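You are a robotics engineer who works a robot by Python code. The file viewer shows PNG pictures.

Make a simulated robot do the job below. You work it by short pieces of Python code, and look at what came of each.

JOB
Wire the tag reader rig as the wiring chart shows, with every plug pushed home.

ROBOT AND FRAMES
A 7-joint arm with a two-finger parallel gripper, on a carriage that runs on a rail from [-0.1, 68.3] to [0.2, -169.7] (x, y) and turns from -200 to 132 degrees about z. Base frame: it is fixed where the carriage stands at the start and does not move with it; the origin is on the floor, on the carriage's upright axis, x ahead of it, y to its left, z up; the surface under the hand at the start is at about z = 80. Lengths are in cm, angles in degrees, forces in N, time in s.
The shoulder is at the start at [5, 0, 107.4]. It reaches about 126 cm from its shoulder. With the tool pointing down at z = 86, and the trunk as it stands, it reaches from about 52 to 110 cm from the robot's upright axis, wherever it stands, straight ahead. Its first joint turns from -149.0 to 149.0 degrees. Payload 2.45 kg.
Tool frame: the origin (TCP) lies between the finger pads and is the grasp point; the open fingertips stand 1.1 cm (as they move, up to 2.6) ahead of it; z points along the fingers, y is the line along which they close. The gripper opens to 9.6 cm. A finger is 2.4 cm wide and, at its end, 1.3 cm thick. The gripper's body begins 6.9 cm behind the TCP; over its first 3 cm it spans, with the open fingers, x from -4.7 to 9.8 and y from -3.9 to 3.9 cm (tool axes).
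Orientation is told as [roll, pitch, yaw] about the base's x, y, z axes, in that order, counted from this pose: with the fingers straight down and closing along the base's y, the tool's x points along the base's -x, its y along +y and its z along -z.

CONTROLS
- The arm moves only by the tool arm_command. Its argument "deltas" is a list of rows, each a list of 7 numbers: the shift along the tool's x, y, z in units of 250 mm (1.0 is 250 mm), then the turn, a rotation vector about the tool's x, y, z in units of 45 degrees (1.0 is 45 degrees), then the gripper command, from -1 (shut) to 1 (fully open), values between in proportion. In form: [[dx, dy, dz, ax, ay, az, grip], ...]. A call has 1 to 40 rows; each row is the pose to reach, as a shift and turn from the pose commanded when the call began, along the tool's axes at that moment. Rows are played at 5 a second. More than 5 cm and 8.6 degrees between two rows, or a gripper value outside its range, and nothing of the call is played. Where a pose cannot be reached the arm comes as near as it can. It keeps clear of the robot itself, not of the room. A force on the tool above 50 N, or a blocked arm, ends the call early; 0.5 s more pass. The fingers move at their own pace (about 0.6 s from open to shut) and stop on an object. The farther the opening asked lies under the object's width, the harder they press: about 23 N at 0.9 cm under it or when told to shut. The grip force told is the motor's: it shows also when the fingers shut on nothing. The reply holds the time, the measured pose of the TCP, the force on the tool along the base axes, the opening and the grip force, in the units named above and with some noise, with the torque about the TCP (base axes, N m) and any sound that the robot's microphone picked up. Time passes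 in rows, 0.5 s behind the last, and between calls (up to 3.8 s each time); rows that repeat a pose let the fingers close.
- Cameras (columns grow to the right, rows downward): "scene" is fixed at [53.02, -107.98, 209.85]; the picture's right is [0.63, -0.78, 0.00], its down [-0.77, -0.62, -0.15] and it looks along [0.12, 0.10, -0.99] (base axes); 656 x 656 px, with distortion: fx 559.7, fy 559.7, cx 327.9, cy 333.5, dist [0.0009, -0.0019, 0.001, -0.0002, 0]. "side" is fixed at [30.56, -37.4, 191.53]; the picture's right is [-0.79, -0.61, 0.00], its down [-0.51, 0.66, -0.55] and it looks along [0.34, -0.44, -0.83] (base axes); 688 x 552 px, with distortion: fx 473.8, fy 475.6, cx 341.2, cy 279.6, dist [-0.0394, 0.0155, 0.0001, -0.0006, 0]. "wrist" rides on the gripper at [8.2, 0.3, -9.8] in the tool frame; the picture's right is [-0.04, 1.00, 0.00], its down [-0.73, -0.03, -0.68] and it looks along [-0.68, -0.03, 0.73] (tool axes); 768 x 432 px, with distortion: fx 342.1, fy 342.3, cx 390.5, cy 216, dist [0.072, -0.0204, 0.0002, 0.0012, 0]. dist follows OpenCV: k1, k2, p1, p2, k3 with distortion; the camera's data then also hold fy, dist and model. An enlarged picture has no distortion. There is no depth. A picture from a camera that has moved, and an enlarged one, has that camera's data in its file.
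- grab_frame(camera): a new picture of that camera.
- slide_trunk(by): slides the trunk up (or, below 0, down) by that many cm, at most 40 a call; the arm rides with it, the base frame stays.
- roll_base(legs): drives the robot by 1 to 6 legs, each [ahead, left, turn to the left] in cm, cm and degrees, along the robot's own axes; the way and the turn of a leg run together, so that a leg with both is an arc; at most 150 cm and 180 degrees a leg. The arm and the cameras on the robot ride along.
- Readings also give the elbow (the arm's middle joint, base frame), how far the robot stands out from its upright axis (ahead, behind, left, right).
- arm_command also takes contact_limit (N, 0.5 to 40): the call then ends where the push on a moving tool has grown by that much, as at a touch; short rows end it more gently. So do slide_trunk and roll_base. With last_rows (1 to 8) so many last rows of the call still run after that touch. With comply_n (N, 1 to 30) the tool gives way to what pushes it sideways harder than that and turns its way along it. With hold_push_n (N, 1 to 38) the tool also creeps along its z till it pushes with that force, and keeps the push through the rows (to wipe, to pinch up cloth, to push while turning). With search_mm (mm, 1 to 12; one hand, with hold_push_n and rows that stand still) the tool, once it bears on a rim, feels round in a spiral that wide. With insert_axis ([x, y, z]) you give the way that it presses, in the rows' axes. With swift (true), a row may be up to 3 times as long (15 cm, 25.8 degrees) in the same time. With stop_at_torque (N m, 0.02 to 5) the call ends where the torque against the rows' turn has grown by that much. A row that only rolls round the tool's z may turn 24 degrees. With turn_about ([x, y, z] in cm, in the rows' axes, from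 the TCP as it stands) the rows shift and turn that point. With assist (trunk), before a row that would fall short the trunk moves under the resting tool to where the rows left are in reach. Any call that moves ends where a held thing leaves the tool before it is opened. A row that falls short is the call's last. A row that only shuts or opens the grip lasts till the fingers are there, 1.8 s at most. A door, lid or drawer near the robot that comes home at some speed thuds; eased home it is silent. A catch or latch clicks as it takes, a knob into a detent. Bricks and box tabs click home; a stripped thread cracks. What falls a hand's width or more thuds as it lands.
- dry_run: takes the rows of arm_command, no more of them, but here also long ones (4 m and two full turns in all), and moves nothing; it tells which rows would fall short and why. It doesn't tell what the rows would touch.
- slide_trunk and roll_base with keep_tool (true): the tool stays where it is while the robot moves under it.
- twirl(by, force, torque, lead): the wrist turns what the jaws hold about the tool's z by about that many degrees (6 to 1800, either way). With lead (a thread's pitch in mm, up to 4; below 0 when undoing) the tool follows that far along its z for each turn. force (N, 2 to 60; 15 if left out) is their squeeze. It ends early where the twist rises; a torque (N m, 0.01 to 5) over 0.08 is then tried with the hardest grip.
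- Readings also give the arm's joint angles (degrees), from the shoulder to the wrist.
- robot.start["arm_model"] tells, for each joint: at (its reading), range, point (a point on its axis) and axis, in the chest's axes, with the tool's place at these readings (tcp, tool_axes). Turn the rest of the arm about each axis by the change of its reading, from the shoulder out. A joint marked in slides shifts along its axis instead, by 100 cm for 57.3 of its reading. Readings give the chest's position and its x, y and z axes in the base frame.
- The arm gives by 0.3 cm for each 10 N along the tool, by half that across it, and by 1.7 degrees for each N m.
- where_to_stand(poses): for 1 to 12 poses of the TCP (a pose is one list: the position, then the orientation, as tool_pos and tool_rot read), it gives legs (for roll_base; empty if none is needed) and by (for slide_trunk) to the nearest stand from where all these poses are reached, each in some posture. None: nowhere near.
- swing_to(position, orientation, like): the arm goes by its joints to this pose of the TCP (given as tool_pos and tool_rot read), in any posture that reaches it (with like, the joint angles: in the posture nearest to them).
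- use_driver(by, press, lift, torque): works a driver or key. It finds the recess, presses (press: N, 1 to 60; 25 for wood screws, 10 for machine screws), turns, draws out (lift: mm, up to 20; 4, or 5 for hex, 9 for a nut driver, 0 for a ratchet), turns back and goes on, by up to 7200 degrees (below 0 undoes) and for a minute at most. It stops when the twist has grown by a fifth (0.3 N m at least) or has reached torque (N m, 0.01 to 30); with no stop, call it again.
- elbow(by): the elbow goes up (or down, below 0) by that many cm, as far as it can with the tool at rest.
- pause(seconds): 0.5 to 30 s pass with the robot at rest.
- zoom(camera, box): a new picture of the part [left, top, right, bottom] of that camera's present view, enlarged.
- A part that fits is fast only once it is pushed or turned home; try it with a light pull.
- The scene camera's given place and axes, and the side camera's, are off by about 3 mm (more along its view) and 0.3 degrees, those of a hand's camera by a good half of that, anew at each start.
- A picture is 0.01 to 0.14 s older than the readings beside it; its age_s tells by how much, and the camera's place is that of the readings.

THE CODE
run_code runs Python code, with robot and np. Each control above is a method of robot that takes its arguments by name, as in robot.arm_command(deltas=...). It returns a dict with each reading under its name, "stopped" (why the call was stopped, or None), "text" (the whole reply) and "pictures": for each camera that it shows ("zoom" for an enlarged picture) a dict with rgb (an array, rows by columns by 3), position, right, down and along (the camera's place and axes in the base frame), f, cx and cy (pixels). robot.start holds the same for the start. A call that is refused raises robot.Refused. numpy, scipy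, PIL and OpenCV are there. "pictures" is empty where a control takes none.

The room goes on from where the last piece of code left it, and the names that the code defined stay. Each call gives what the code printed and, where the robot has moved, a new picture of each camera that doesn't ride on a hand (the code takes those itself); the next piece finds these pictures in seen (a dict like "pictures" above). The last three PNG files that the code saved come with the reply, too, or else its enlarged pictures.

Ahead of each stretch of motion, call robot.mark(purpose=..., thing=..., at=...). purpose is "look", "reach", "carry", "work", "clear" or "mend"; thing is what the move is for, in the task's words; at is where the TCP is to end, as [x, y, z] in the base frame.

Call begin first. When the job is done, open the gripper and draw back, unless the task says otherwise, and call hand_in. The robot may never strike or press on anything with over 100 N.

Request:
begin()

```text
The code runs in /workdir/runs/start0.
t: 0.0
tool_pos: [59.85, -31.64, 115.38]
tool_rot: [-0.1, 0.0, -0.1]
force: [-0.8, -0.7, 0.5]
moment: [0.02, 0.01, 0.03]
gripper_width: 9.58
grip_force: 0.0
joint angles: [29.9, 115.2, 6.8, 6.8, 0.0, -115.0, -29.9]
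elbow: [52.11, -27.06, 132.97]
trunk travel left (down, up): [-57.9, 13.1]
robot x, y, heading: [0.25, -0.02, -0.0]
stands out: [64.9, 26.7, 89.3, 190.7]
chest position: [0.02, 0.04, 107.34]
chest axes: [[1.0, 0.0, 0.0], [0.0, 1.0, 0.0], [0.0, 0.0, 1.0]]
at 0 s; pictures: scene, side
```

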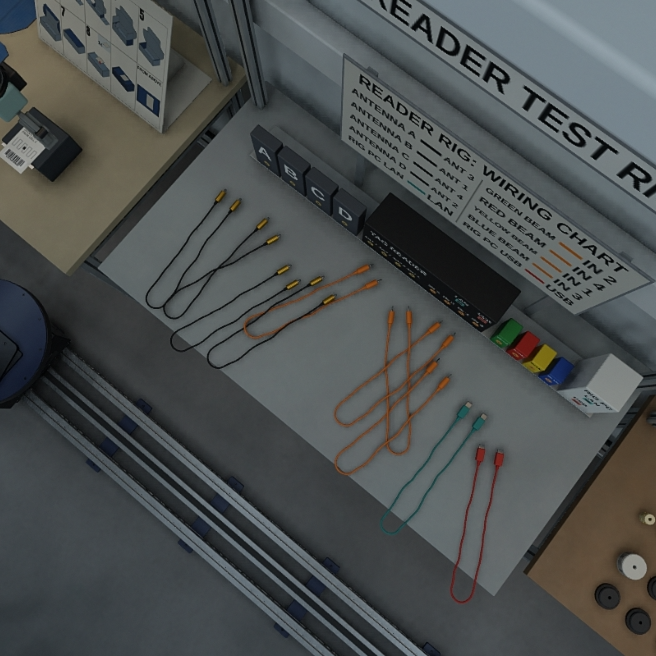

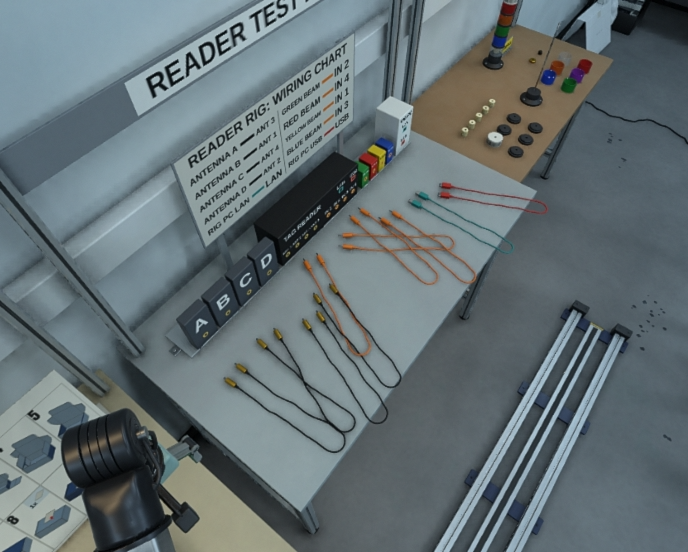

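```python
import numpy as np, cv2
from PIL import Image
print(robot.start.keys())
print(robot.start['text'])
print(robot.start['arm_model'])
for k,v in robot.start['pictures'].items():
    print(k,{a:b for a,b in v.items() if a!='rgb'})
z=robot.zoom(camera='side',box=[160,20,370,250])
z=robot.zoom(camera='scene',box=[330,50,656,330])
z=robot.zoom(camera='side',box=[260,140,400,280])
```

```text
dict_keys(['stopped', 'text', 't', 'tool_pos', 'tool_rot', 'force', 'moment', 'gripper_width', 'grip_force', 'joint angles', 'elbow', 'trunk travel left (down, up)', 'robot x, y, heading', 'stands out', 'chest position', 'chest axes', 'pictures', 'arm_model'])
t: 0.0
tool_pos: [59.85, -31.64, 115.38]
tool_rot: [-0.1, 0.0, -0.1]
force: [-0.8, -0.7, 0.5]
moment: [0.02, 0.01, 0.03]
gripper_width: 9.58
grip_force: 0.0
joint angles: [29.9, 115.2, 6.8, 6.8, 0.0, -115.0, -29.9]
elbow: [52.11, -27.06, 132.97]
trunk travel left (down, up): [-57.9, 13.1]
robot x, y, heading: [0.25, -0.02, -0.0]
stands out: [64.9, 26.7, 89.3, 190.7]
chest position: [0.02, 0.04, 107.34]
chest axes: [[1.0, 0.0, 0.0], [0.0, 1.0, 0.0], [0.0, 0.0, 1.0]]
{'at': [29.9, 115.17, 6.84, 6.84, -0.04, -115.01, -29.91], 'range': [[-147.0, 147.0], [38.0, 138.0], [0.0, 17.0], [0.0, 17.0], [-164.0, 164.0], [-115.0, 115.0], [-172.0, 172.0]], 'point': [[5.0, 0.0, -13.0], [5.0, 0.0, 0.0], [41.04, -20.73, 19.54], [51.98, -27.01, 25.46], [51.98, -27.01, 25.46], [59.82, -31.52, 29.72], [59.84, -31.54, 23.22]], 'axis': [[0.0, 0.0, -1.0], [-0.4985, -0.8669, 0.0], [0.7846, -0.4512, 0.4253], [0.7846, -0.4512, 0.4253], [0.7846, -0.4512, 0.4253], [-0.4988, -0.8667, 0.0007], [0.002, -0.002, -1.0]], 'slides': [False, False, True, True, False, False, False], 'tcp': [59.87, -31.57, 8.06], 'tool_axes': [[-1.0, 0.0001, -0.002], [0.0001, 1.0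, -0.002], [0.002, -0.002, -1.0]]}
scene {'position': array([  53.02, -107.98,  209.85]), 'right': array([ 0.6254, -0.7803,  0.    ]), 'down': array([-0.7711, -0.618 , -0.1533]), 'along': array([ 0.1197,  0.0959, -0.9882]), 'f': 559.7, 'cx': 327.9, 'cy': 333.5, 'fy': 559.7, 'dist': array([ 0.0009, -0.0019,  0.001 , -0.0002,  0.    ]), 'model': 'radial', 'age_s': 0.062}
wrist {'position': array([ 51.56, -31.27, 125.28]), 'right': array([ 0.0389,  0.9992, -0.0014]), 'down': array([ 0.7314, -0.0276,  0.6814]), 'along': array([ 0.6808, -0.0276, -0.7319]), 'f': 342.1, 'cx': 390.5, 'cy': 216.0, 'fy': 342.3, 'dist': array([ 0.072 , -0.0204,  0.0002,  0.0012,  0.    ]), 'model': 'radial', 'age_s': 0.044}
side {'position': array([ 30.56, -37.4 , 191.53]), 'right': array([-0.7906, -0.6123,  0.    ]), 'down': array([-0.5109,  0.6597, -0.5512]), 'along': array([ 0.3375, -0.4358, -0.8344]), 'f': 473.8, 'cx': 341.2, 'cy': 279.6, 'fy': 475.6, 'dist': array([-0.0394,  0.0155,  0.0001, -0.0006,  0.    ]), 'model': 'radial', 'age_s': 0.094}
at 0 s; pictures: 002_zoom.png, 003_zoom.png, 004_zoom.png
```

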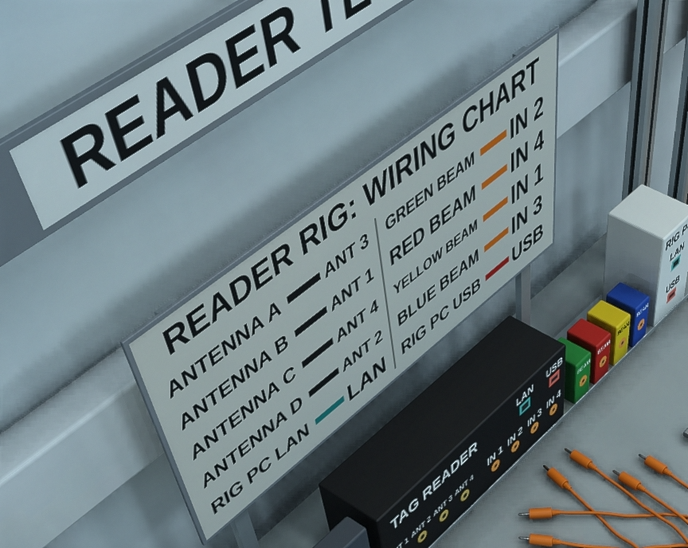

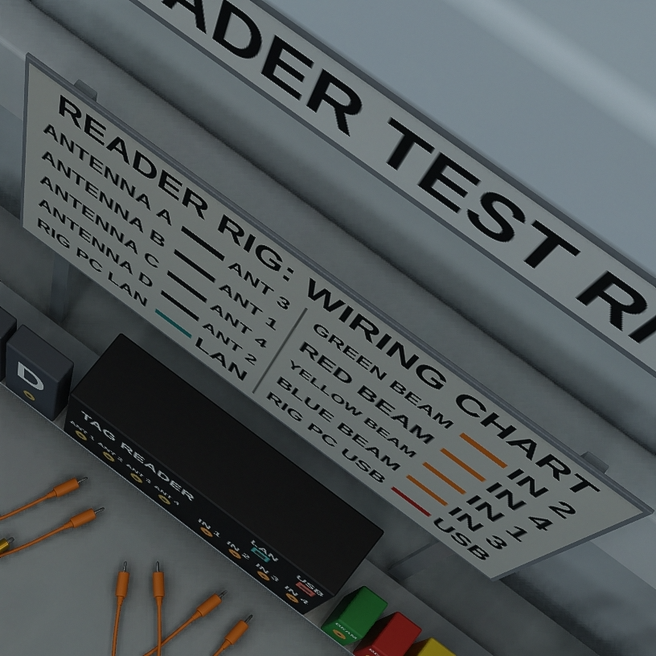

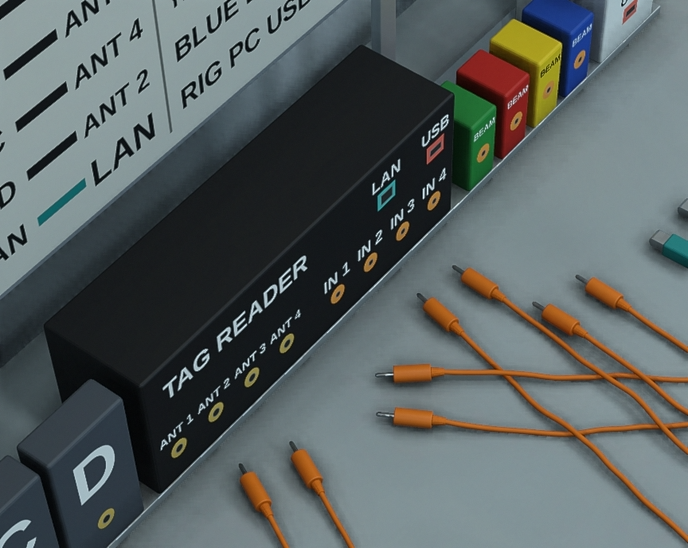

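```python
import os
print(os.getcwd(), os.listdir('.'))
w=robot.grab_frame(camera='wrist')
Image.fromarray(w['pictures']['wrist']['rgb']).save('w0.png')
z1=robot.zoom(camera='scene',box=[200,170,350,320])
z2=robot.zoom(camera='scene',box=[345,250,475,400])
for i,z in enumerate([z1,z2]):
    p=z['pictures']['zoom']; print({a:b for a,b in p.items() if a!='rgb'}, p['rgb'].shape)
    Image.fromarray(p['rgb']).save(f'z{i}.png')
```

```text
/workdir/runs/start0 ['now.json', '.link', '.new', '.mark', '.shown', 'printed.txt', 'pics']
{'position': array([  53.02, -107.98,  209.85]), 'right': array([ 0.6254, -0.7803,  0.    ]), 'down': array([-0.7711, -0.618 , -0.1533]), 'along': array([ 0.1197,  0.0959, -0.9882]), 'f': 2445.2, 'cx': 559.2, 'cy': 714.7, 'age_s': 0.062} (656, 656, 3)
{'position': array([  53.02, -107.98,  209.85]), 'right': array([ 0.6254, -0.7803,  0.    ]), 'down': array([-0.7711, -0.618 , -0.1533]), 'along': array([ 0.1197,  0.0959, -0.9882]), 'f': 2446.6, 'cx': -31.1, 'cy': 365.4, 'age_s': 0.062} (656, 656, 3)
at 0 s; pictures: w0.png, z0.png, z1.png
```

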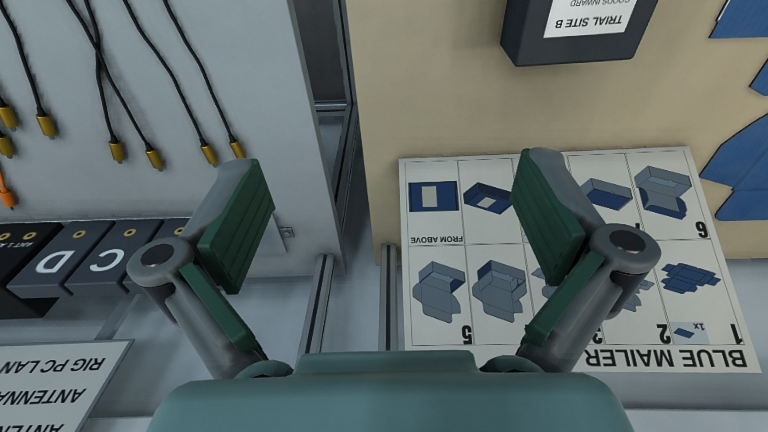

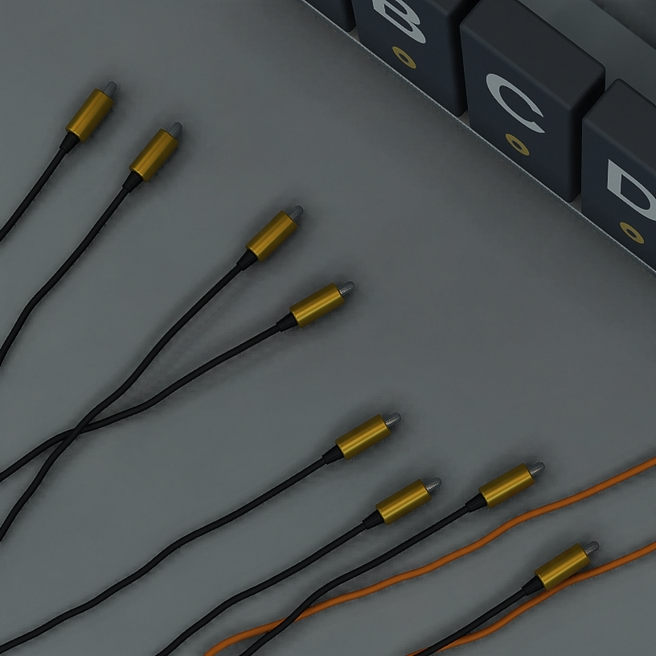

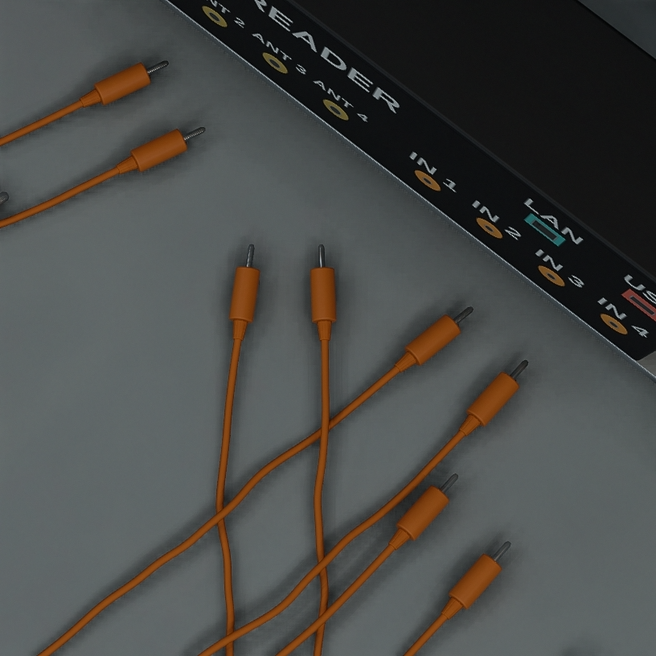

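```python
from scipy.spatial.transform import Rotation as Rot
from PIL import ImageDraw
def ray(p,u,v):
    fy=p.get('fy',p['f'])
    if 'dist' in p and p['dist'] is not None:
        K=np.array([[p['f'],0,p['cx']],[0,fy,p['cy']],[0,0,1.]])
        x,y=cv2.undistortPointsIter(np.array([[[u,v]]],float),K,np.array(p['dist'],float),None,None,(3,50,1e-9))[0,0]
    else:
        x,y=(u-p['cx'])/p['f'],(v-p['cy'])/fy
    d=x*np.array(p['right'])+y*np.array(p['down'])+np.array(p['along'])
    return np.array(p['position'],float),d/np.linalg.norm(d)
def proj(p,X):
    X=np.atleast_2d(np.array(X,float))-np.array(p['position'])
    c=np.stack([X@np.array(p['right']),X@np.array(p['down']),X@np.array(p['along'])],1)
    x=c[:,0]/c[:,2];y=c[:,1]/c[:,2]
    if 'dist' in p and p['dist'] is not None:
        k1,k2,p1,p2,k3=p['dist'];r2=x*x+y*y
        f=1+k1*r2+k2*r2*r2+k3*r2**3
        x,y=x*f+2*p1*x*y+p2*(r2+2*x*x),y*f+p1*(r2+2*y*y)+2*p2*x*y
    o=np.stack([x*p['f']+p['cx'],y*p.get('fy',p['f'])+p['cy']],1)
    return o[0] if len(o)==1 else o
def tri(rays):
    A=np.zeros((3,3));b=np.zeros(3)
    for o,d in rays:
        M=np.eye(3)-np.outer(d,d);A+=M;b+=M@o
    X=np.linalg.solve(A,b)
    return X,[float(np.linalg.norm(np.cross(X-o,d))) for o,d in rays]
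def onplane(p,u,v,ax,val):
    o,d=ray(p,u,v);return o+d*(val-o[ax])/d[ax]
def Z(cam,box):
    return robot.zoom(camera=cam,box=[float(b) for b in box])['pictures']['zoom']
def save(p,name):
    Image.fromarray(p['rgb'] if isinstance(p,dict) else p).save(name)
SC=robot.start['pictures']['scene'];SD=robot.start['pictures']['side']
zs={}
zs['sc1']=Z('scene',[240,115,370,245])
zs['sc2']=Z('scene',[355,195,505,345])
zs['sc3']=Z('scene',[485,295,645,455])
for k in ['sc1','sc2','sc3']: save(zs[k],k+'.png')
```

```text
at 0 s; pictures: sc1.png, sc2.png, sc3.png
```

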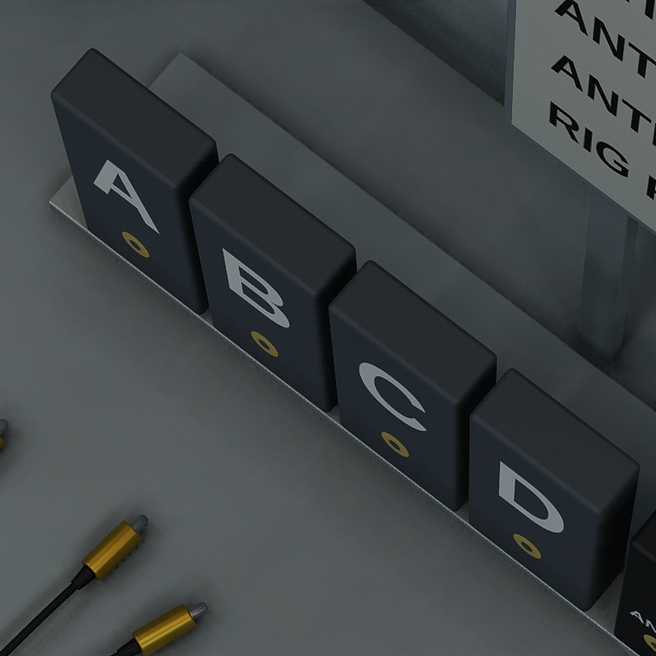

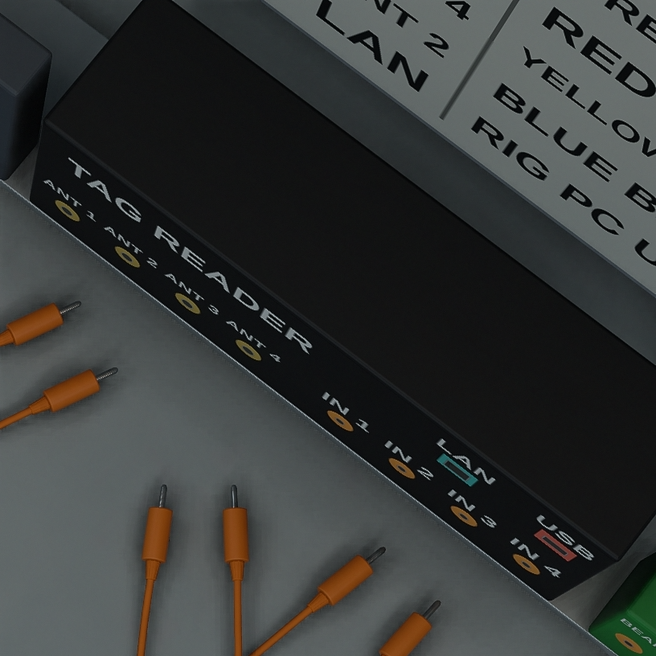

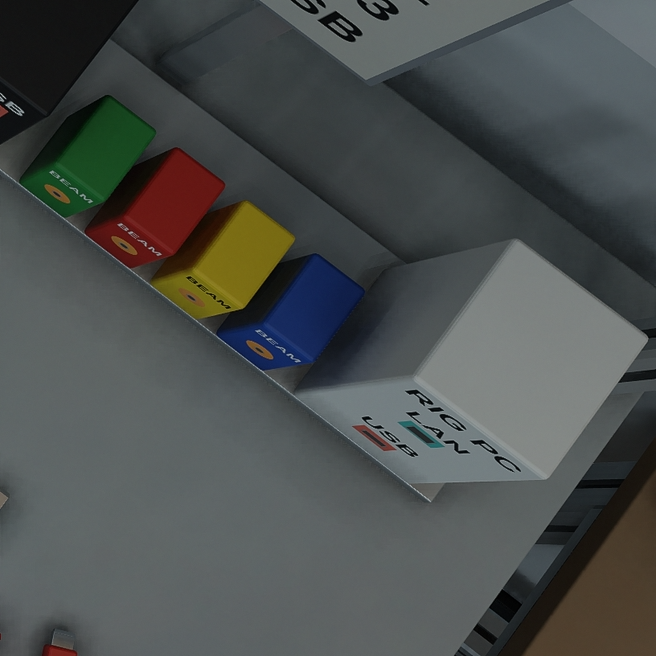

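```python
zs['sd1']=Z('side',[160,235,310,355])
zs['sd2']=Z('side',[255,165,380,265])
zs['sd3']=Z('side',[325,90,450,190])
for k in ['sd1','sd2','sd3']: save(zs[k],k+'.png')
```

```text
at 0 s; pictures: sd1.png, sd2.png, sd3.png
```

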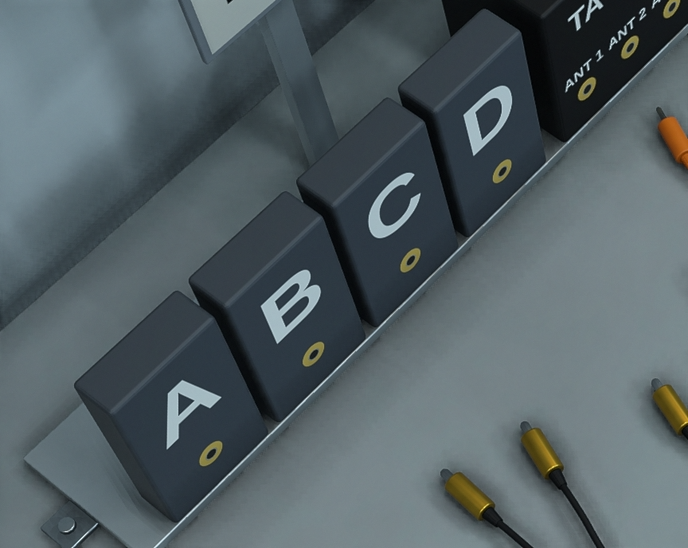

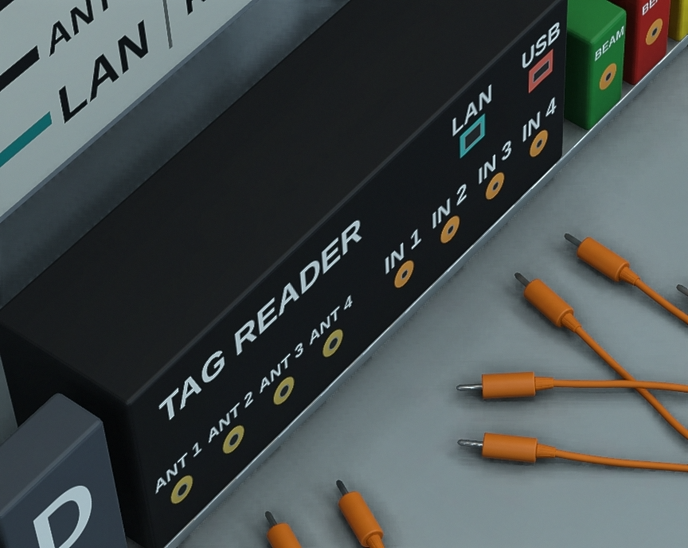

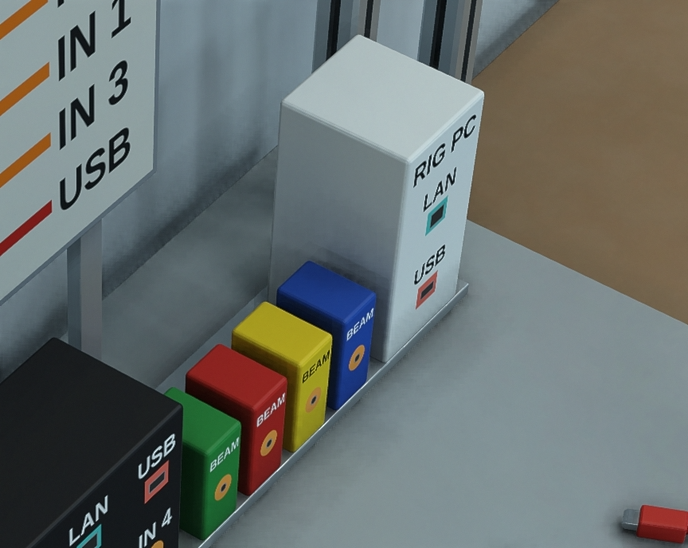

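```python
obs={
'A':(('sc1',135.5,245),('sd1',211,453.5)),
'B':(('sc1',265,344),('sd1',313.5,354)),
'C':(('sc1',395,444),('sd1',410.5,260)),
'D':(('sc1',527,546),('sd1',502,170.5)),
'ANT1':(('sc2',67,211),('sd2',181.5,489.5)),
'ANT2':(('sc2',127,257),('sd2',233.5,439)),
'ANT3':(('sc2',187.5,303),('sd2',283.5,390)),
'ANT4':(('sc2',248,350),('sd2',332.5,343)),
'IN1':(('sc2',340,421),('sd2',404,274)),
'IN2':(('sc2',401.5,468),('sd2',450,229)),
'IN3':(('sc2',463.5,516),('sd2',494.5,185.5)),
'IN4':(('sc2',526,564),('sd2',538.5,143)),
'LAN':(('sc2',458,470.5),('sd2',472,136)),
'USB':(('sc2',556,545),('sd2',540.5,71.5)),
'G':(('sc3',57,194),('sd3',223,487)),
'R':(('sc3',124,245),('sd3',268.5,442.5)),
'Y':(('sc3',191.5,297),('sd3',313.5,399.5)),
'Bl':(('sc3',259.5,350),('sd3',357,357.5)),
'PLAN':(('sc3',421,434.5),('sd3',437,216)),
'PUSB':(('sc3',375,438),('sd3',427,290)),
'Atop':(('sc1',53,95),('sd1',112,414)),
'Rtop':(('sc2',46,122),('sd2',128,404)),
'Rtop2':(('sc2',621,560),('sd3',181,405)),
'PCtop':(('sc3',414,377),('sd3',406,161)),
'PCtop2':(('sc3',546,480),('sd3',484,93)),
'Bltop':(('sc3',312,364),('sd3',375,294)),
'plate':(('sc3',430,501),('sd3',468,285)),
}
S0={}
for k,o in obs.items():
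    X,e=tri([ray(zs[c],u,v) for c,u,v in o]);S0[k]=X;print(k,X.round(2),np.round(e,2))
zs['sc4']=Z('scene',[430,385,530,485]);save(zs['sc4'],'sc4.png')
zs['sd4']=Z('side',[385,160,485,240]);save(zs['sd4'],'sd4.png')
zs['sd5']=Z('side',[210,245,400,397]);save(zs['sd5'],'sd5.png')
```

```text
A [ 90.73 -59.15  84.92] [0.21 0.21]
B [ 90.71 -67.03  85.01] [0.21 0.21]
C [ 90.65 -74.89  85.16] [0.2 0.2]
D [ 90.61 -82.75  85.29] [0.17 0.17]
ANT1 [ 90.58 -90.39  85.29] [0.14 0.14]
ANT2 [ 90.55 -94.42  85.38] [0.14 0.14]
ANT3 [ 90.56 -98.43  85.43] [0.13 0.13]
ANT4 [  90.54 -102.44   85.42] [0.12 0.12]
IN1 [  90.52 -108.49   85.46] [0.11 0.11]
IN2 [  90.49 -112.48   85.55] [0.1 0.1]
IN3 [  90.49 -116.5    85.57] [0.08 0.08]
IN4 [  90.47 -120.51   85.61] [0.07 0.07]
LAN [  90.53 -114.54   90.98] [0.07 0.07]
USB [  90.52 -120.56   91.01] [0.08 0.08]
G [  90.44 -127.07   85.62] [0.05 0.05]
R [  90.44 -131.56   85.68] [0.05 0.05]
Y [  90.41 -136.07   85.71] [0.05 0.05]
Bl [  90.39 -140.61   85.72] [0.03 0.03]
PLAN [  90.38 -148.13   91.28] [0.01 0.01]
PUSB [  90.43 -148.2    85.68] [0.02 0.02]
Atop [ 90.92 -55.65  94.55] [0.21 0.21]
Rtop [ 90.77 -88.07  94.44] [0.12 0.12]
Rtop2 [  90.76 -123.02   94.65] [0.05 0.05]
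PCtop [  90.59 -144.14   97.5 ] [0.07 0.07]
PCtop2 [  90.47 -152.01   97.46] [0.04 0.04]
Bltop [  90.5  -142.21   89.35] [0.05 0.05]
plate [  90.47 -153.58   82.42] [0.02 0.02]
at 0 s; pictures: sc4.png, sd4.png, sd5.png
```

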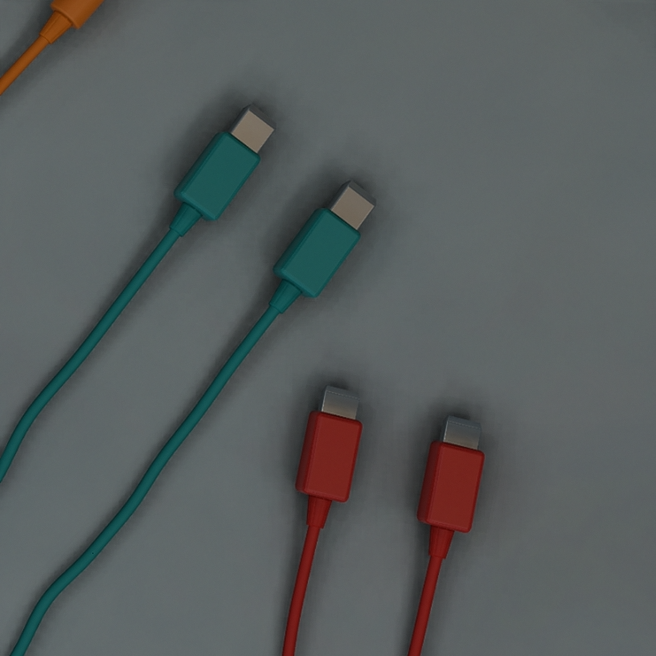

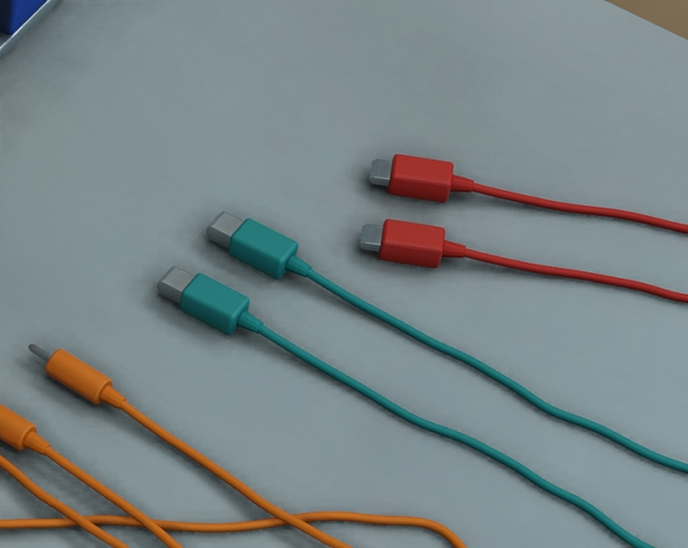

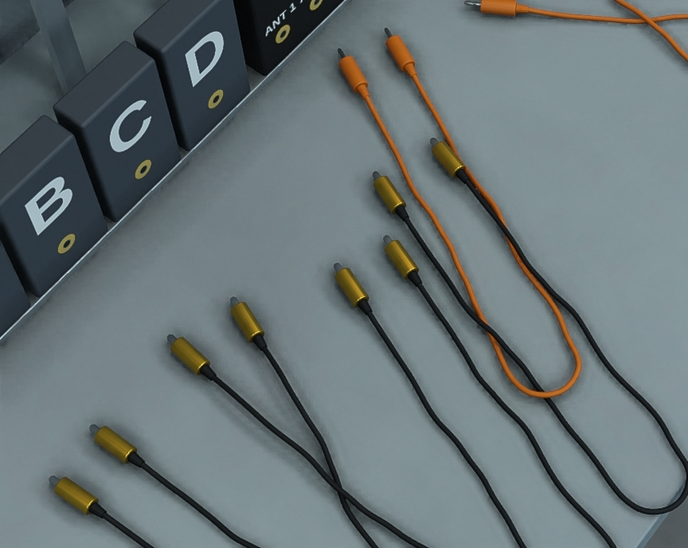

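```python
zs['sc5']=Z('scene',[135,180,315,360]);save(zs['sc5'],'sc5.png')
zs['sc6']=Z('scene',[200,250,390,380]);save(zs['sc6'],'sc6.png')
zs['sc7']=Z('scene',[310,300,490,480]);save(zs['sc7'],'sc7.png')
```

```text
at 0 s; pictures: sc5.png, sc6.png, sc7.png
```

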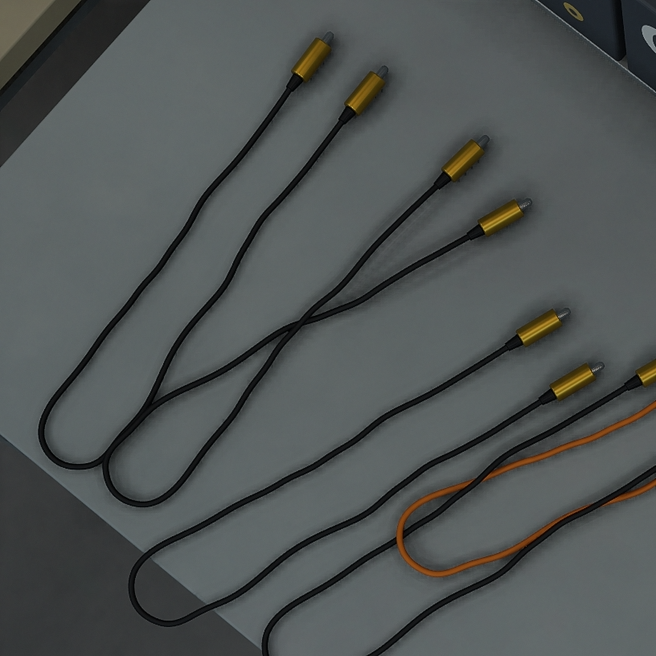

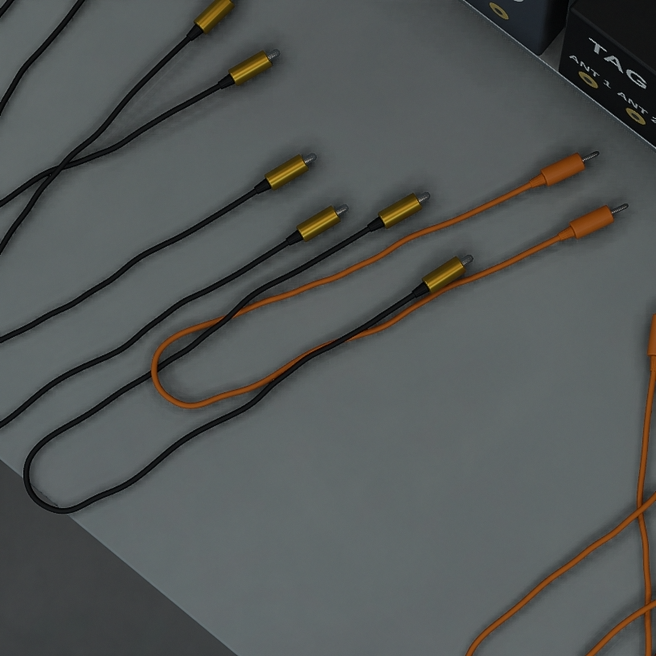

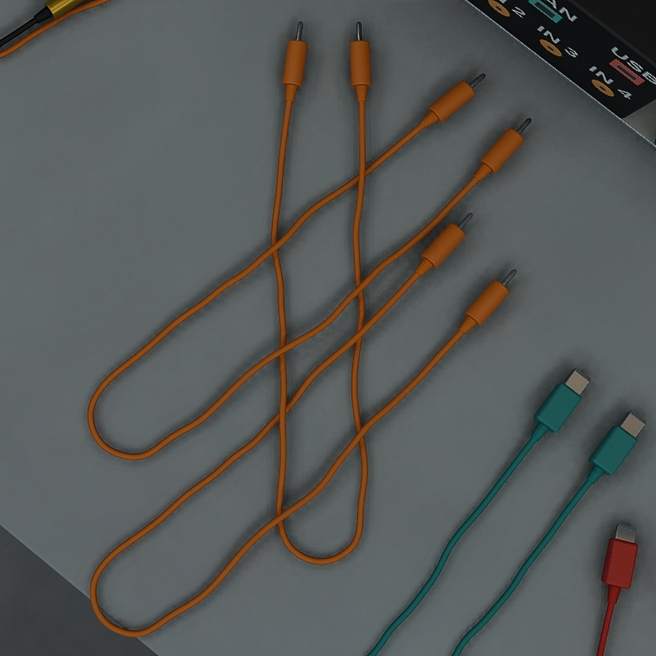

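```python
zs['sd6']=Z('side',[330,185,490,313]);save(zs['sd6'],'sd6.png')
zs['sd7']=Z('side',[290,250,425,400]);save(zs['sd7'],'sd7.png')
zs['sd8']=Z('side',[210,320,400,472]);save(zs['sd8'],'sd8.png')
```

```text
at 0 s; pictures: sd6.png, sd7.png, sd8.png
```

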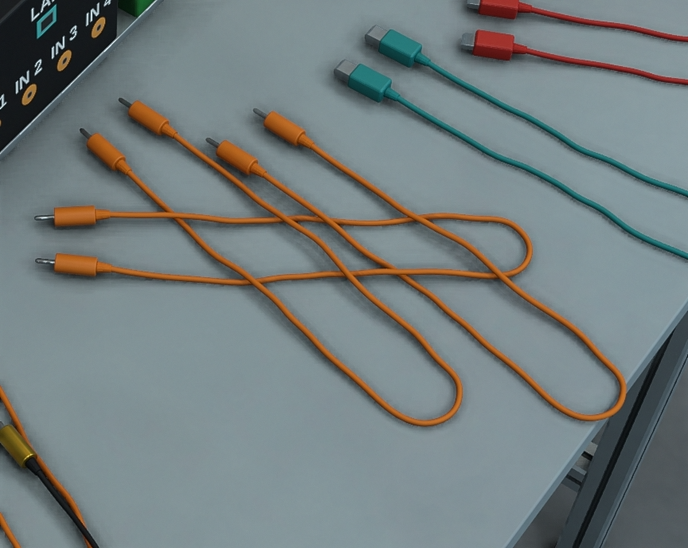

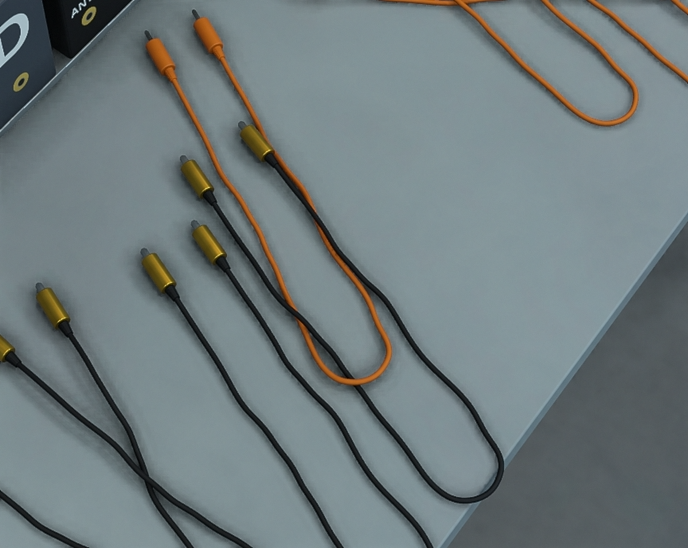

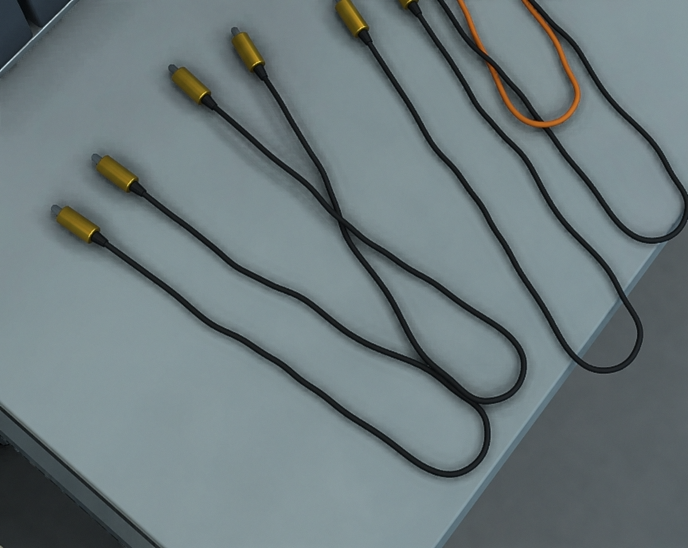

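```python
zs['z0']=z1['pictures']['zoom'];zs['z1']=z2['pictures']['zoom']
# tip, tail(end of boot)
pobs={
'k1a':((('z0',113,83),('sd8',52,206)),(('z0',65,150),('sd8',106,243))),
'k1b':((('z0',180,123),('sd8',93,155)),(('z0',127,189),('sd8',144,193))),
'k2a':((('z0',301,207),('sd8',170,66)),(('z0',241,267),('sd8',214,107))),
'k2b':((('z0',353,285),('sd8',234,28)),(('z0',279,326),('sd8',264,78))),
'k3a':((('z0',400,416),('sd7',144,248)),(('z0',326,459),('sd7',176,298))),
'k3b':((('z0',440,481),('sd7',194,220)),(('z0',366,523),('sd7',227,270))),
'k4a':((('z0',544,465),('sd7',183,155)),(('z0',469,506),('sd7',214,204))),
'k4b':((('z0',598,544),('sd7',241,121)),(('z0',526,589),('sd7',275,165))),
'o1a':((('z1',168,63),('sd7',147,30)),(('z1',83,101),('sd7',174,82))),
'o1b':((('z1',205,129),('sd7',194,9)),(('z1',119,168),('sd7',222,59))),
'o2a':((('z1',251,244),('sd6',35,261)),(('z1',238,338),('sd6',111,267))),
'o2b':((('z1',321,244),('sd6',34,218)),(('z1',325,338),('sd6',109,214))),
'o3a':((('z1',472,307),('sd6',80,128)),(('z1',399,367),('sd6',129,173))),
'o3b':((('z1',527,360),('sd6',119,98)),(('z1',463,432),('sd6',177,136))),
'o4a':((('z1',457,474),('sd6',207,138)),(('z1',394,546),('sd6',265,174))),
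'o4b':((('z1',509,542),('sd6',253,110)),(('z1',446,614),('sd6',312,146))),
'la':((('sc4',262,116),('sd4',165,274)),(('sc4',176,232),('sd4',261,327))),
'lb':((('sc4',363,190),('sd4',214,220)),(('sc4',277,309),('sd4',310,272))),
'ua':((('sc4',342,389),('sd4',362,235)),(('sc4',315,526),('sd4',465,251))),
'ub':((('sc4',463,418),('sd4',372,170)),(('sc4',438,557),('sd4',473,186))),
}
P0={}
for k,(a,b) in pobs.items():
    T,e=tri([ray(zs[c],u,v) for c,u,v in a]);B,e2=tri([ray(zs[c],u,v) for c,u,v in b])
    P0[k]=(T,B);d=T-B
    print(k,T.round(2),B.round(2),'len %.2f yaw %.1f'%(np.linalg.norm(d),np.degrees(np.arctan2(d[1],d[0]))),round(e[0],2),round(e2[0],2))
def plen(p,pts,z=82.3):
    Q=np.array([onplane(p,u,v,2,z) for u,v in pts]);return np.linalg.norm(np.diff(Q,axis=0),axis=1).sum(),Q.round(1)
print(plen(zs['sc5'],[(293,88),(205,195),(150,277),(90,355),(42,425),(55,460),(90,467),(120,430),(150,400),(180,340),(225,280),(260,218),(343,118)])[0])
print(plen(zs['sc5'],[(440,186),(370,250),(300,322),(240,400),(175,490),(140,504),(107,475),(120,435),(160,403),(220,372),(290,327),(360,298),(470,236)])[0])
print(plen(zs['sc5'],[(510,346),(390,412),(280,480),(200,525),(145,555),(132,590),(165,623),(220,603),(290,550),(360,515),(430,465),(542,402)])[0])
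print(plen(zs['sc6'],[(370,226),(260,290),(200,340),(90,405),(35,445),(27,485),(62,511),(130,482),(185,437),(245,407),(310,355),(415,295)])[0])
print(plen(zs['sc6'],[(533,184),(405,240),(350,272),(230,315),(170,337),(154,372),(185,405),(250,385),(310,355),(400,320),(562,236)])[0])
print(plen(zs['sc7'],[(289,100),(274,240),(283,350),(281,520),(295,552),(325,561),(358,540),(363,450),(355,380),(357,240),(362,100)])[0])
print(plen(zs['sc7'],[(425,125),(310,210),(180,320),(100,390),(92,425),(130,457),(200,420),(260,368),(320,325),(380,268),(476,178)])[0])
print(plen(zs['sc7'],[(418,272),(320,365),(200,485),(105,565),(93,600),(130,634),(200,600),(270,525),(325,480),(362,430),(462,333)])[0])
print(plen(SC,[(458,418),(432,455),(410,485),(384,515),(381,525),(388,533),(398,528),(420,500),(440,470),(474,429)])[0])
print(plen(SC,[(479,464),(471,500),(461,550),(452,590),(455,600),(465,602),(472,592),(482,545),(492,500),(498,468)])[0])
for u,v in [(100,268),(495,595),(255,95),(645,392)]: print(onplane(SC,u,v,2,82.1))
for a,b in [((342,140),(207,247)),((345,54),(173,163)),((606,314),(353,122)),((654,280),(354,32))]:
    print(tri([ray(SC,*a),ray(SD,*b)]))
```

```text
k1a [ 80.46 -54.36  81.75] [ 75.83 -54.74  81.53] len 4.65 yaw 4.8 0.23 0.29
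k1b [ 80.96 -58.74  81.71] [ 76.24 -58.89  81.64] len 4.73 yaw 1.9 0.27 0.28
k2a [ 81.42 -67.02  81.75] [ 76.77 -66.61  81.65] len 4.67 yaw -5.1 0.25 0.23
k2b [ 79.77 -72.08  81.85] [ 75.44 -70.42  81.8 ] len 4.64 yaw -21.0 0.22 0.26
k3a [ 75.62 -78.79  82.08] [ 71.3  -77.16  81.91] len 4.62 yaw -20.7 0.23 0.25
k3b [ 74.19 -82.75  82.17] [ 69.88 -81.09  81.93] len 4.62 yaw -21.0 0.21 0.29
k4a [ 78.36 -86.55  82.17] [ 74.08 -84.8   81.86] len 4.64 yaw -22.2 0.21 0.28
k4b [ 76.78 -91.52  82.24] [ 72.45 -90.05  82.14] len 4.58 yaw -18.6 0.19 0.23
o1a [ 87.89 -93.71  82.14] [ 83.39 -91.42  81.68] len 5.07 yaw -27.0 0.17 0.27
o1b [ 86.25 -97.51  82.19] [ 81.67 -95.23  81.94] len 5.11 yaw -26.4 0.16 0.23
o2a [  82.86 -103.26   82.07] [  78.35 -105.84   82.35] len 5.20 yaw 29.7 0.15 0.15
o2b [  85.2  -106.17   82.07] [  81.21 -109.42   82.35] len 5.16 yaw 39.2 0.14 0.16
o3a [  87.48 -114.46   82.31] [  82.47 -113.43   82.04] len 5.12 yaw -11.7 0.1 0.19
o3b [  87.   -118.44   82.31] [  81.76 -118.15   82.18] len 5.25 yaw -3.2 0.11 0.21
o4a [  79.83 -119.2    82.33] [  74.71 -118.91   82.42] len 5.13 yaw -3.2 0.14 0.17
o4b [  78.75 -123.46   82.23] [  73.6  -123.17   82.27] len 5.15 yaw -3.2 0.09 0.18
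la [  76.09 -130.51   82.7 ] [  71.05 -130.62   82.5 ] len 5.05 yaw 1.2 0.06 0.12
lb [  76.2  -134.73   82.66] [  71.12 -134.88   82.42] len 5.09 yaw 1.7 0.09 0.13
ua [  70.35 -138.16   82.59] [  66.09 -140.13   82.65] len 4.69 yaw 24.9 0.1 0.1
ub [  72.13 -141.93   82.65] [  67.89 -144.     82.57] len 4.71 yaw 26.1 0.11 0.09
60.32179415422531
59.98450420485923
59.77970403108356
60.130665363829415
60.18813998073604
60.074027643001344
59.83242865441051
59.822454093781786
61.58376599355368
61.041616906237095
[ 47.1545487  -43.98617869  82.1       ]
[  46.5799199  -159.23651166   82.1       ]
[103.85084426 -44.12956892  82.1       ]
[ 103.10689046 -160.21448102   82.1       ]
(array([100.89546606, -73.41546891,  98.05575318]), [0.2200820623291432, 0.2200820623291423])
(array([101.01125486, -73.0687436 , 125.92656957]), [0.2788799985818743, 0.27887999858188406])
(array([ 107.13716454, -140.92461794,   91.05276358]), [1.15155052723582, 1.151550527235817])
(array([ 101.13312074, -133.8521688 ,  125.84014711]), [0.058630600862247445, 0.05863060086220535])
at 0 s; pictures: none, as the robot has not moved
```

```python
g=Z('side',[110,400,230,545]);save(g,'g.png')
w1=Z('wrist',[100,120,400,400]);save(w1,'w1.png')
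w2=Z('wrist',[0,60,300,300]);save(w2,'w2.png')
for pitch in (-20,20):
    print(robot.where_to_stand(poses=[[87,-59,87,0,pitch,0],[87,-148,93,0,pitch,0],[68,-139,84,0,pitch,25],[78,-54,84,0,pitch,5],[80,-105,84,0,pitch,39]]))
```

```text
{'stopped': None, 'text': 'legs: [[0.09, -97.41, 0.0]]\nby: 0.0', 'legs': [[0.09, -97.41, 0.0]], 'by': 0.0, 'pictures': {}}
{'stopped': None, 'text': 'legs: None\nby: None', 'legs': None, 'by': None, 'pictures': {}}
at 0 s; pictures: scene, side, g.png, w1.png, w2.png
```

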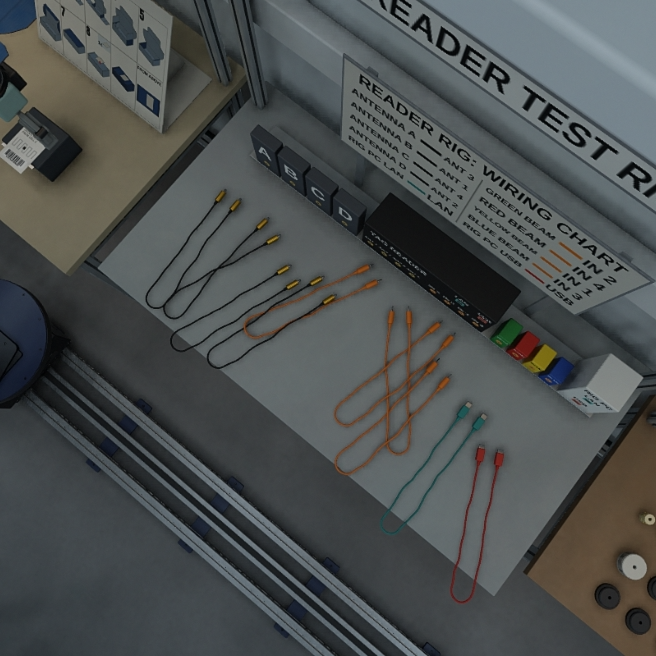

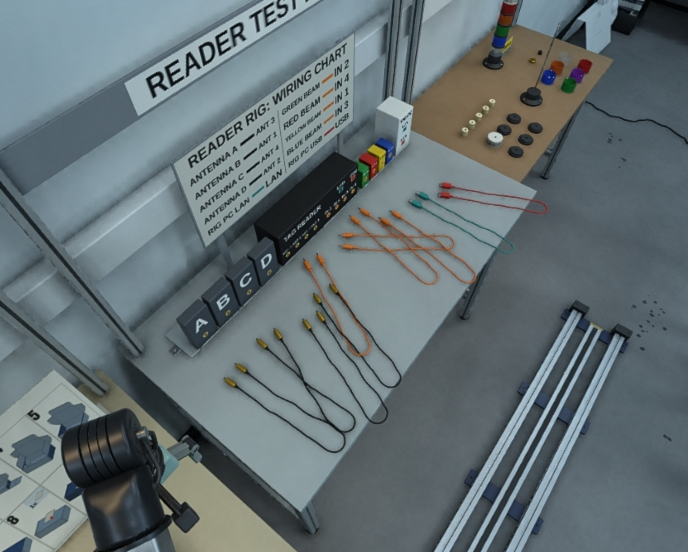

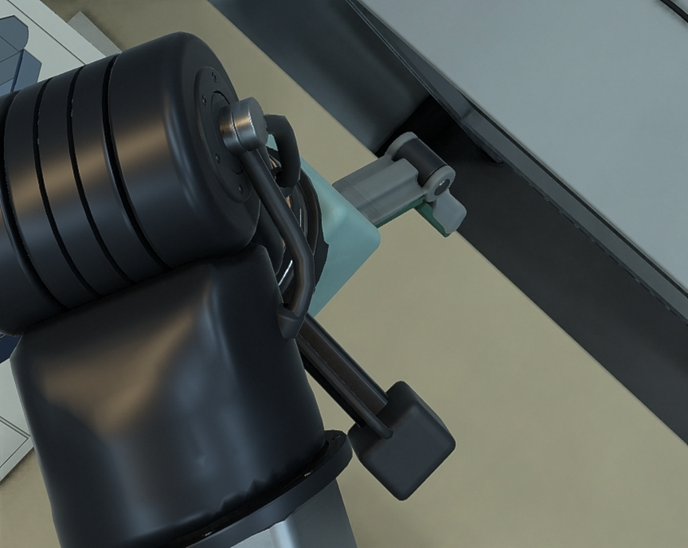

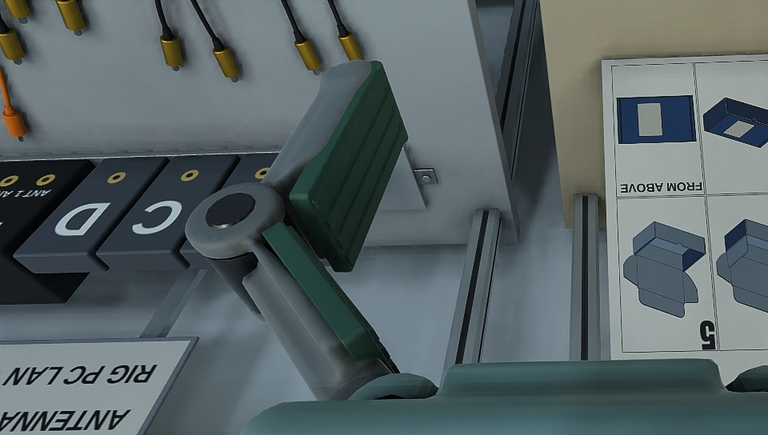

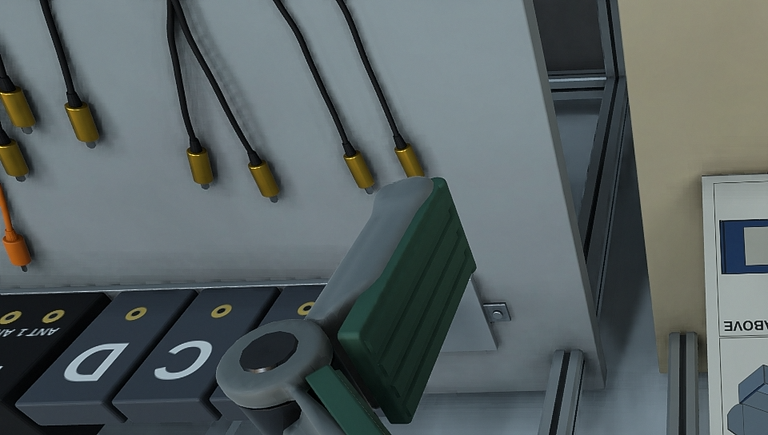

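```python
R0=np.diag([-1.,1,-1])
def Rof(rpy): return Rot.from_euler('xyz',rpy,degrees=True).as_matrix()@R0
def rpyof(R): return Rot.from_matrix(R@R0.T).as_euler('xyz',degrees=True)
for i in range(4):
    w=robot.grab_frame(camera='wrist');p=w['pictures']['wrist']
    print({k:v for k,v in w.items() if k not in('pictures',)})
    print(p['position'],p['right'],p['down'],p['along'],p['age_s'])
p=robot.start['pictures']['wrist']
Rt=Rof(robot.start['tool_rot']);t=np.array(robot.start['tool_pos'])
print(Rt.T@(p['position']-t),Rt.T@p['right'],Rt.T@p['down'],Rt.T@p['along'])
def intool(p,t,Rt):
    q=dict(p);q['position']=Rt.T@(p['position']-t)
    for k in('right','down','along'):q[k]=Rt.T@p[k]
    return q
q=intool(w1,t,Rt)
for name,uv in dict(padtip=(380,63),tipout=(325,72),padroot=(290,195),hub=(230,211),hubout=(186,228),prox=(345,385),padprox1=(285,222),padprox2=(375,340)).items():
    print(name,onplane(q,*uv,0,1.2).round(2))
for name,uv in dict(padtip=(407,140),padroot=(350,270)).items():
    print(name,onplane(q,*uv,0,-1.2).round(2))
q=intool(p,t,Rt)
for uv in [(300,353),(470,351),(190,382),(590,374),(150,430),(630,430)]:
    print(uv,onplane(q,*uv,2,-6.9).round(2),onplane(q,*uv,2,-7.9).round(2))
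for uv in [(256,160),(522,150)]: print(onplane(q,*uv,0,1.2).round(2))
```

```text
{'stopped': None, 'text': 'taken', 'taken': ''}
[ 51.56 -31.27 125.28] [ 0.0389  0.9992 -0.0014] [ 0.7314 -0.0276  0.6814] [ 0.6808 -0.0276 -0.7319] 0.044
{'stopped': None, 'text': 'taken', 'taken': ''}
[ 51.56 -31.27 125.28] [ 0.0389  0.9992 -0.0014] [ 0.7314 -0.0276  0.6814] [ 0.6808 -0.0276 -0.7319] 0.044
{'stopped': None, 'text': 'taken', 'taken': ''}
[ 51.56 -31.27 125.28] [ 0.0389  0.9992 -0.0014] [ 0.7314 -0.0276  0.6814] [ 0.6808 -0.0276 -0.7319] 0.044
{'stopped': None, 'text': 'taken', 'taken': ''}
[ 51.56 -31.27 125.28] [ 0.0389  0.9992 -0.0014] [ 0.7314 -0.0276  0.6814] [ 0.6808 -0.0276 -0.7319] 0.044
[ 8.29063315  0.33825137 -9.90060544] [-3.71560086e-02  9.99267293e-01 -3.44050075e-04] [-0.73144706 -0.02751265 -0.68135302] [-0.68084713 -0.02513429  0.73194498]
padtip [ 1.2  -4.93  1.  ]
tipout [ 1.2  -6.15  0.69]
padroot [ 1.2  -5.37 -3.25]
hub [ 1.2  -6.31 -3.6 ]
hubout [ 1.2  -6.91 -3.97]
prox [ 1.2  -3.19 -6.75]
padprox1 [ 1.2  -5.2  -3.89]
padprox2 [ 1.2  -2.97 -6.12]
padtip [-1.2  -4.9   0.91]
padroot [-1.2  -5.1  -3.23]
(300, 353) [ 2.08 -1.58 -6.9 ] [ 4.15 -0.94 -7.9 ]
(470, 351) [ 2.03  1.58 -6.9 ] [ 4.12  1.16 -7.9 ]
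(190, 382) [ 0.98 -4.08 -6.9 ] [ 3.42 -2.61 -7.9 ]
(590, 374) [ 1.07  4.03 -6.9 ] [ 3.48  2.8  -7.9 ]
(150, 430) [-1.83 -6.29 -6.9 ] [ 1.54 -4.08 -7.9 ]
(630, 430) [-2.27  6.12 -6.9 ] [ 1.25  4.19 -7.9 ]
[ 1.2  -4.96  1.  ]
[1.2  4.92 1.09]
at 0 s; pictures: none, as the robot has not moved
```

```python
LOG=[];FR=[]
def show(r):
    print(r['text'].replace('\n',' | '))
def rec(r):
    global last
    last=r;LOG.append({k:v for k,v in r.items() if k!='pictures'});return r
robot.mark(purpose='reach',thing='orange cable plug for the red beam',at=[75.5,-123.3,84.5])
r=rec(robot.roll_base(legs=[[0.13,-104,0]]))
show(r);print(r['pictures'].keys())
w=robot.grab_frame(camera='wrist')['pictures']['wrist'];save(w,'w.png')
print({a:b for a,b in w.items() if a!='rgb'})
Rt=Rof(r['tool_rot']);t=np.array(r['tool_pos'])
print(Rt.T@(w['position']-t),Rt.T@w['right'],Rt.T@w['down'],Rt.T@w['along'])
```

```text
t: 5.5 | tool_pos: [59.91, -137.51, 115.52] | tool_rot: [-0.1, 0.0, -0.1] | force: [0.5, -0.4, -0.3] | moment: [-0.04, 0.01, -0.01] | gripper_width: 9.58 | grip_force: 0.0 | joint angles: [29.9, 115.2, 6.8, 6.8, 0.0, -115.0, -29.9] | elbow: [52.19, -132.93, 133.03] | trunk travel left (down, up): [-57.9, 13.1] | robot x, y, heading: [0.02, -106.18, 0.2] | stands out: [64.9, 26.7, 195.3, 84.7] | chest position: [0.07, -106.05, 107.47] | chest axes: [[1.0, 0.0, 0.0], [0.0, 1.0, -0.0002], [0.0, 0.0002, 1.0]]
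dict_keys([])
{'position': array([  51.77, -137.34,  125.37]), 'right': array([ 4.000e-02,  9.992e-01, -5.000e-04]), 'down': array([ 0.7323, -0.029 ,  0.6803]), 'along': array([ 0.6797, -0.0276, -0.7329]), 'f': 342.1, 'cx': 390.5, 'cy': 216.0, 'fy': 342.3, 'dist': array([ 0.072 , -0.0204,  0.0002,  0.0012,  0.    ]), 'model': 'radial', 'age_s': 0.033}
[ 8.14028431  0.13860105 -9.85025691] [-0.03825601  0.99926764 -0.00124405] [-0.7323495  -0.02890916 -0.68025058] [-0.67974714 -0.02513447  0.73294498]
at 6 s; pictures: scene, side, w.png
```

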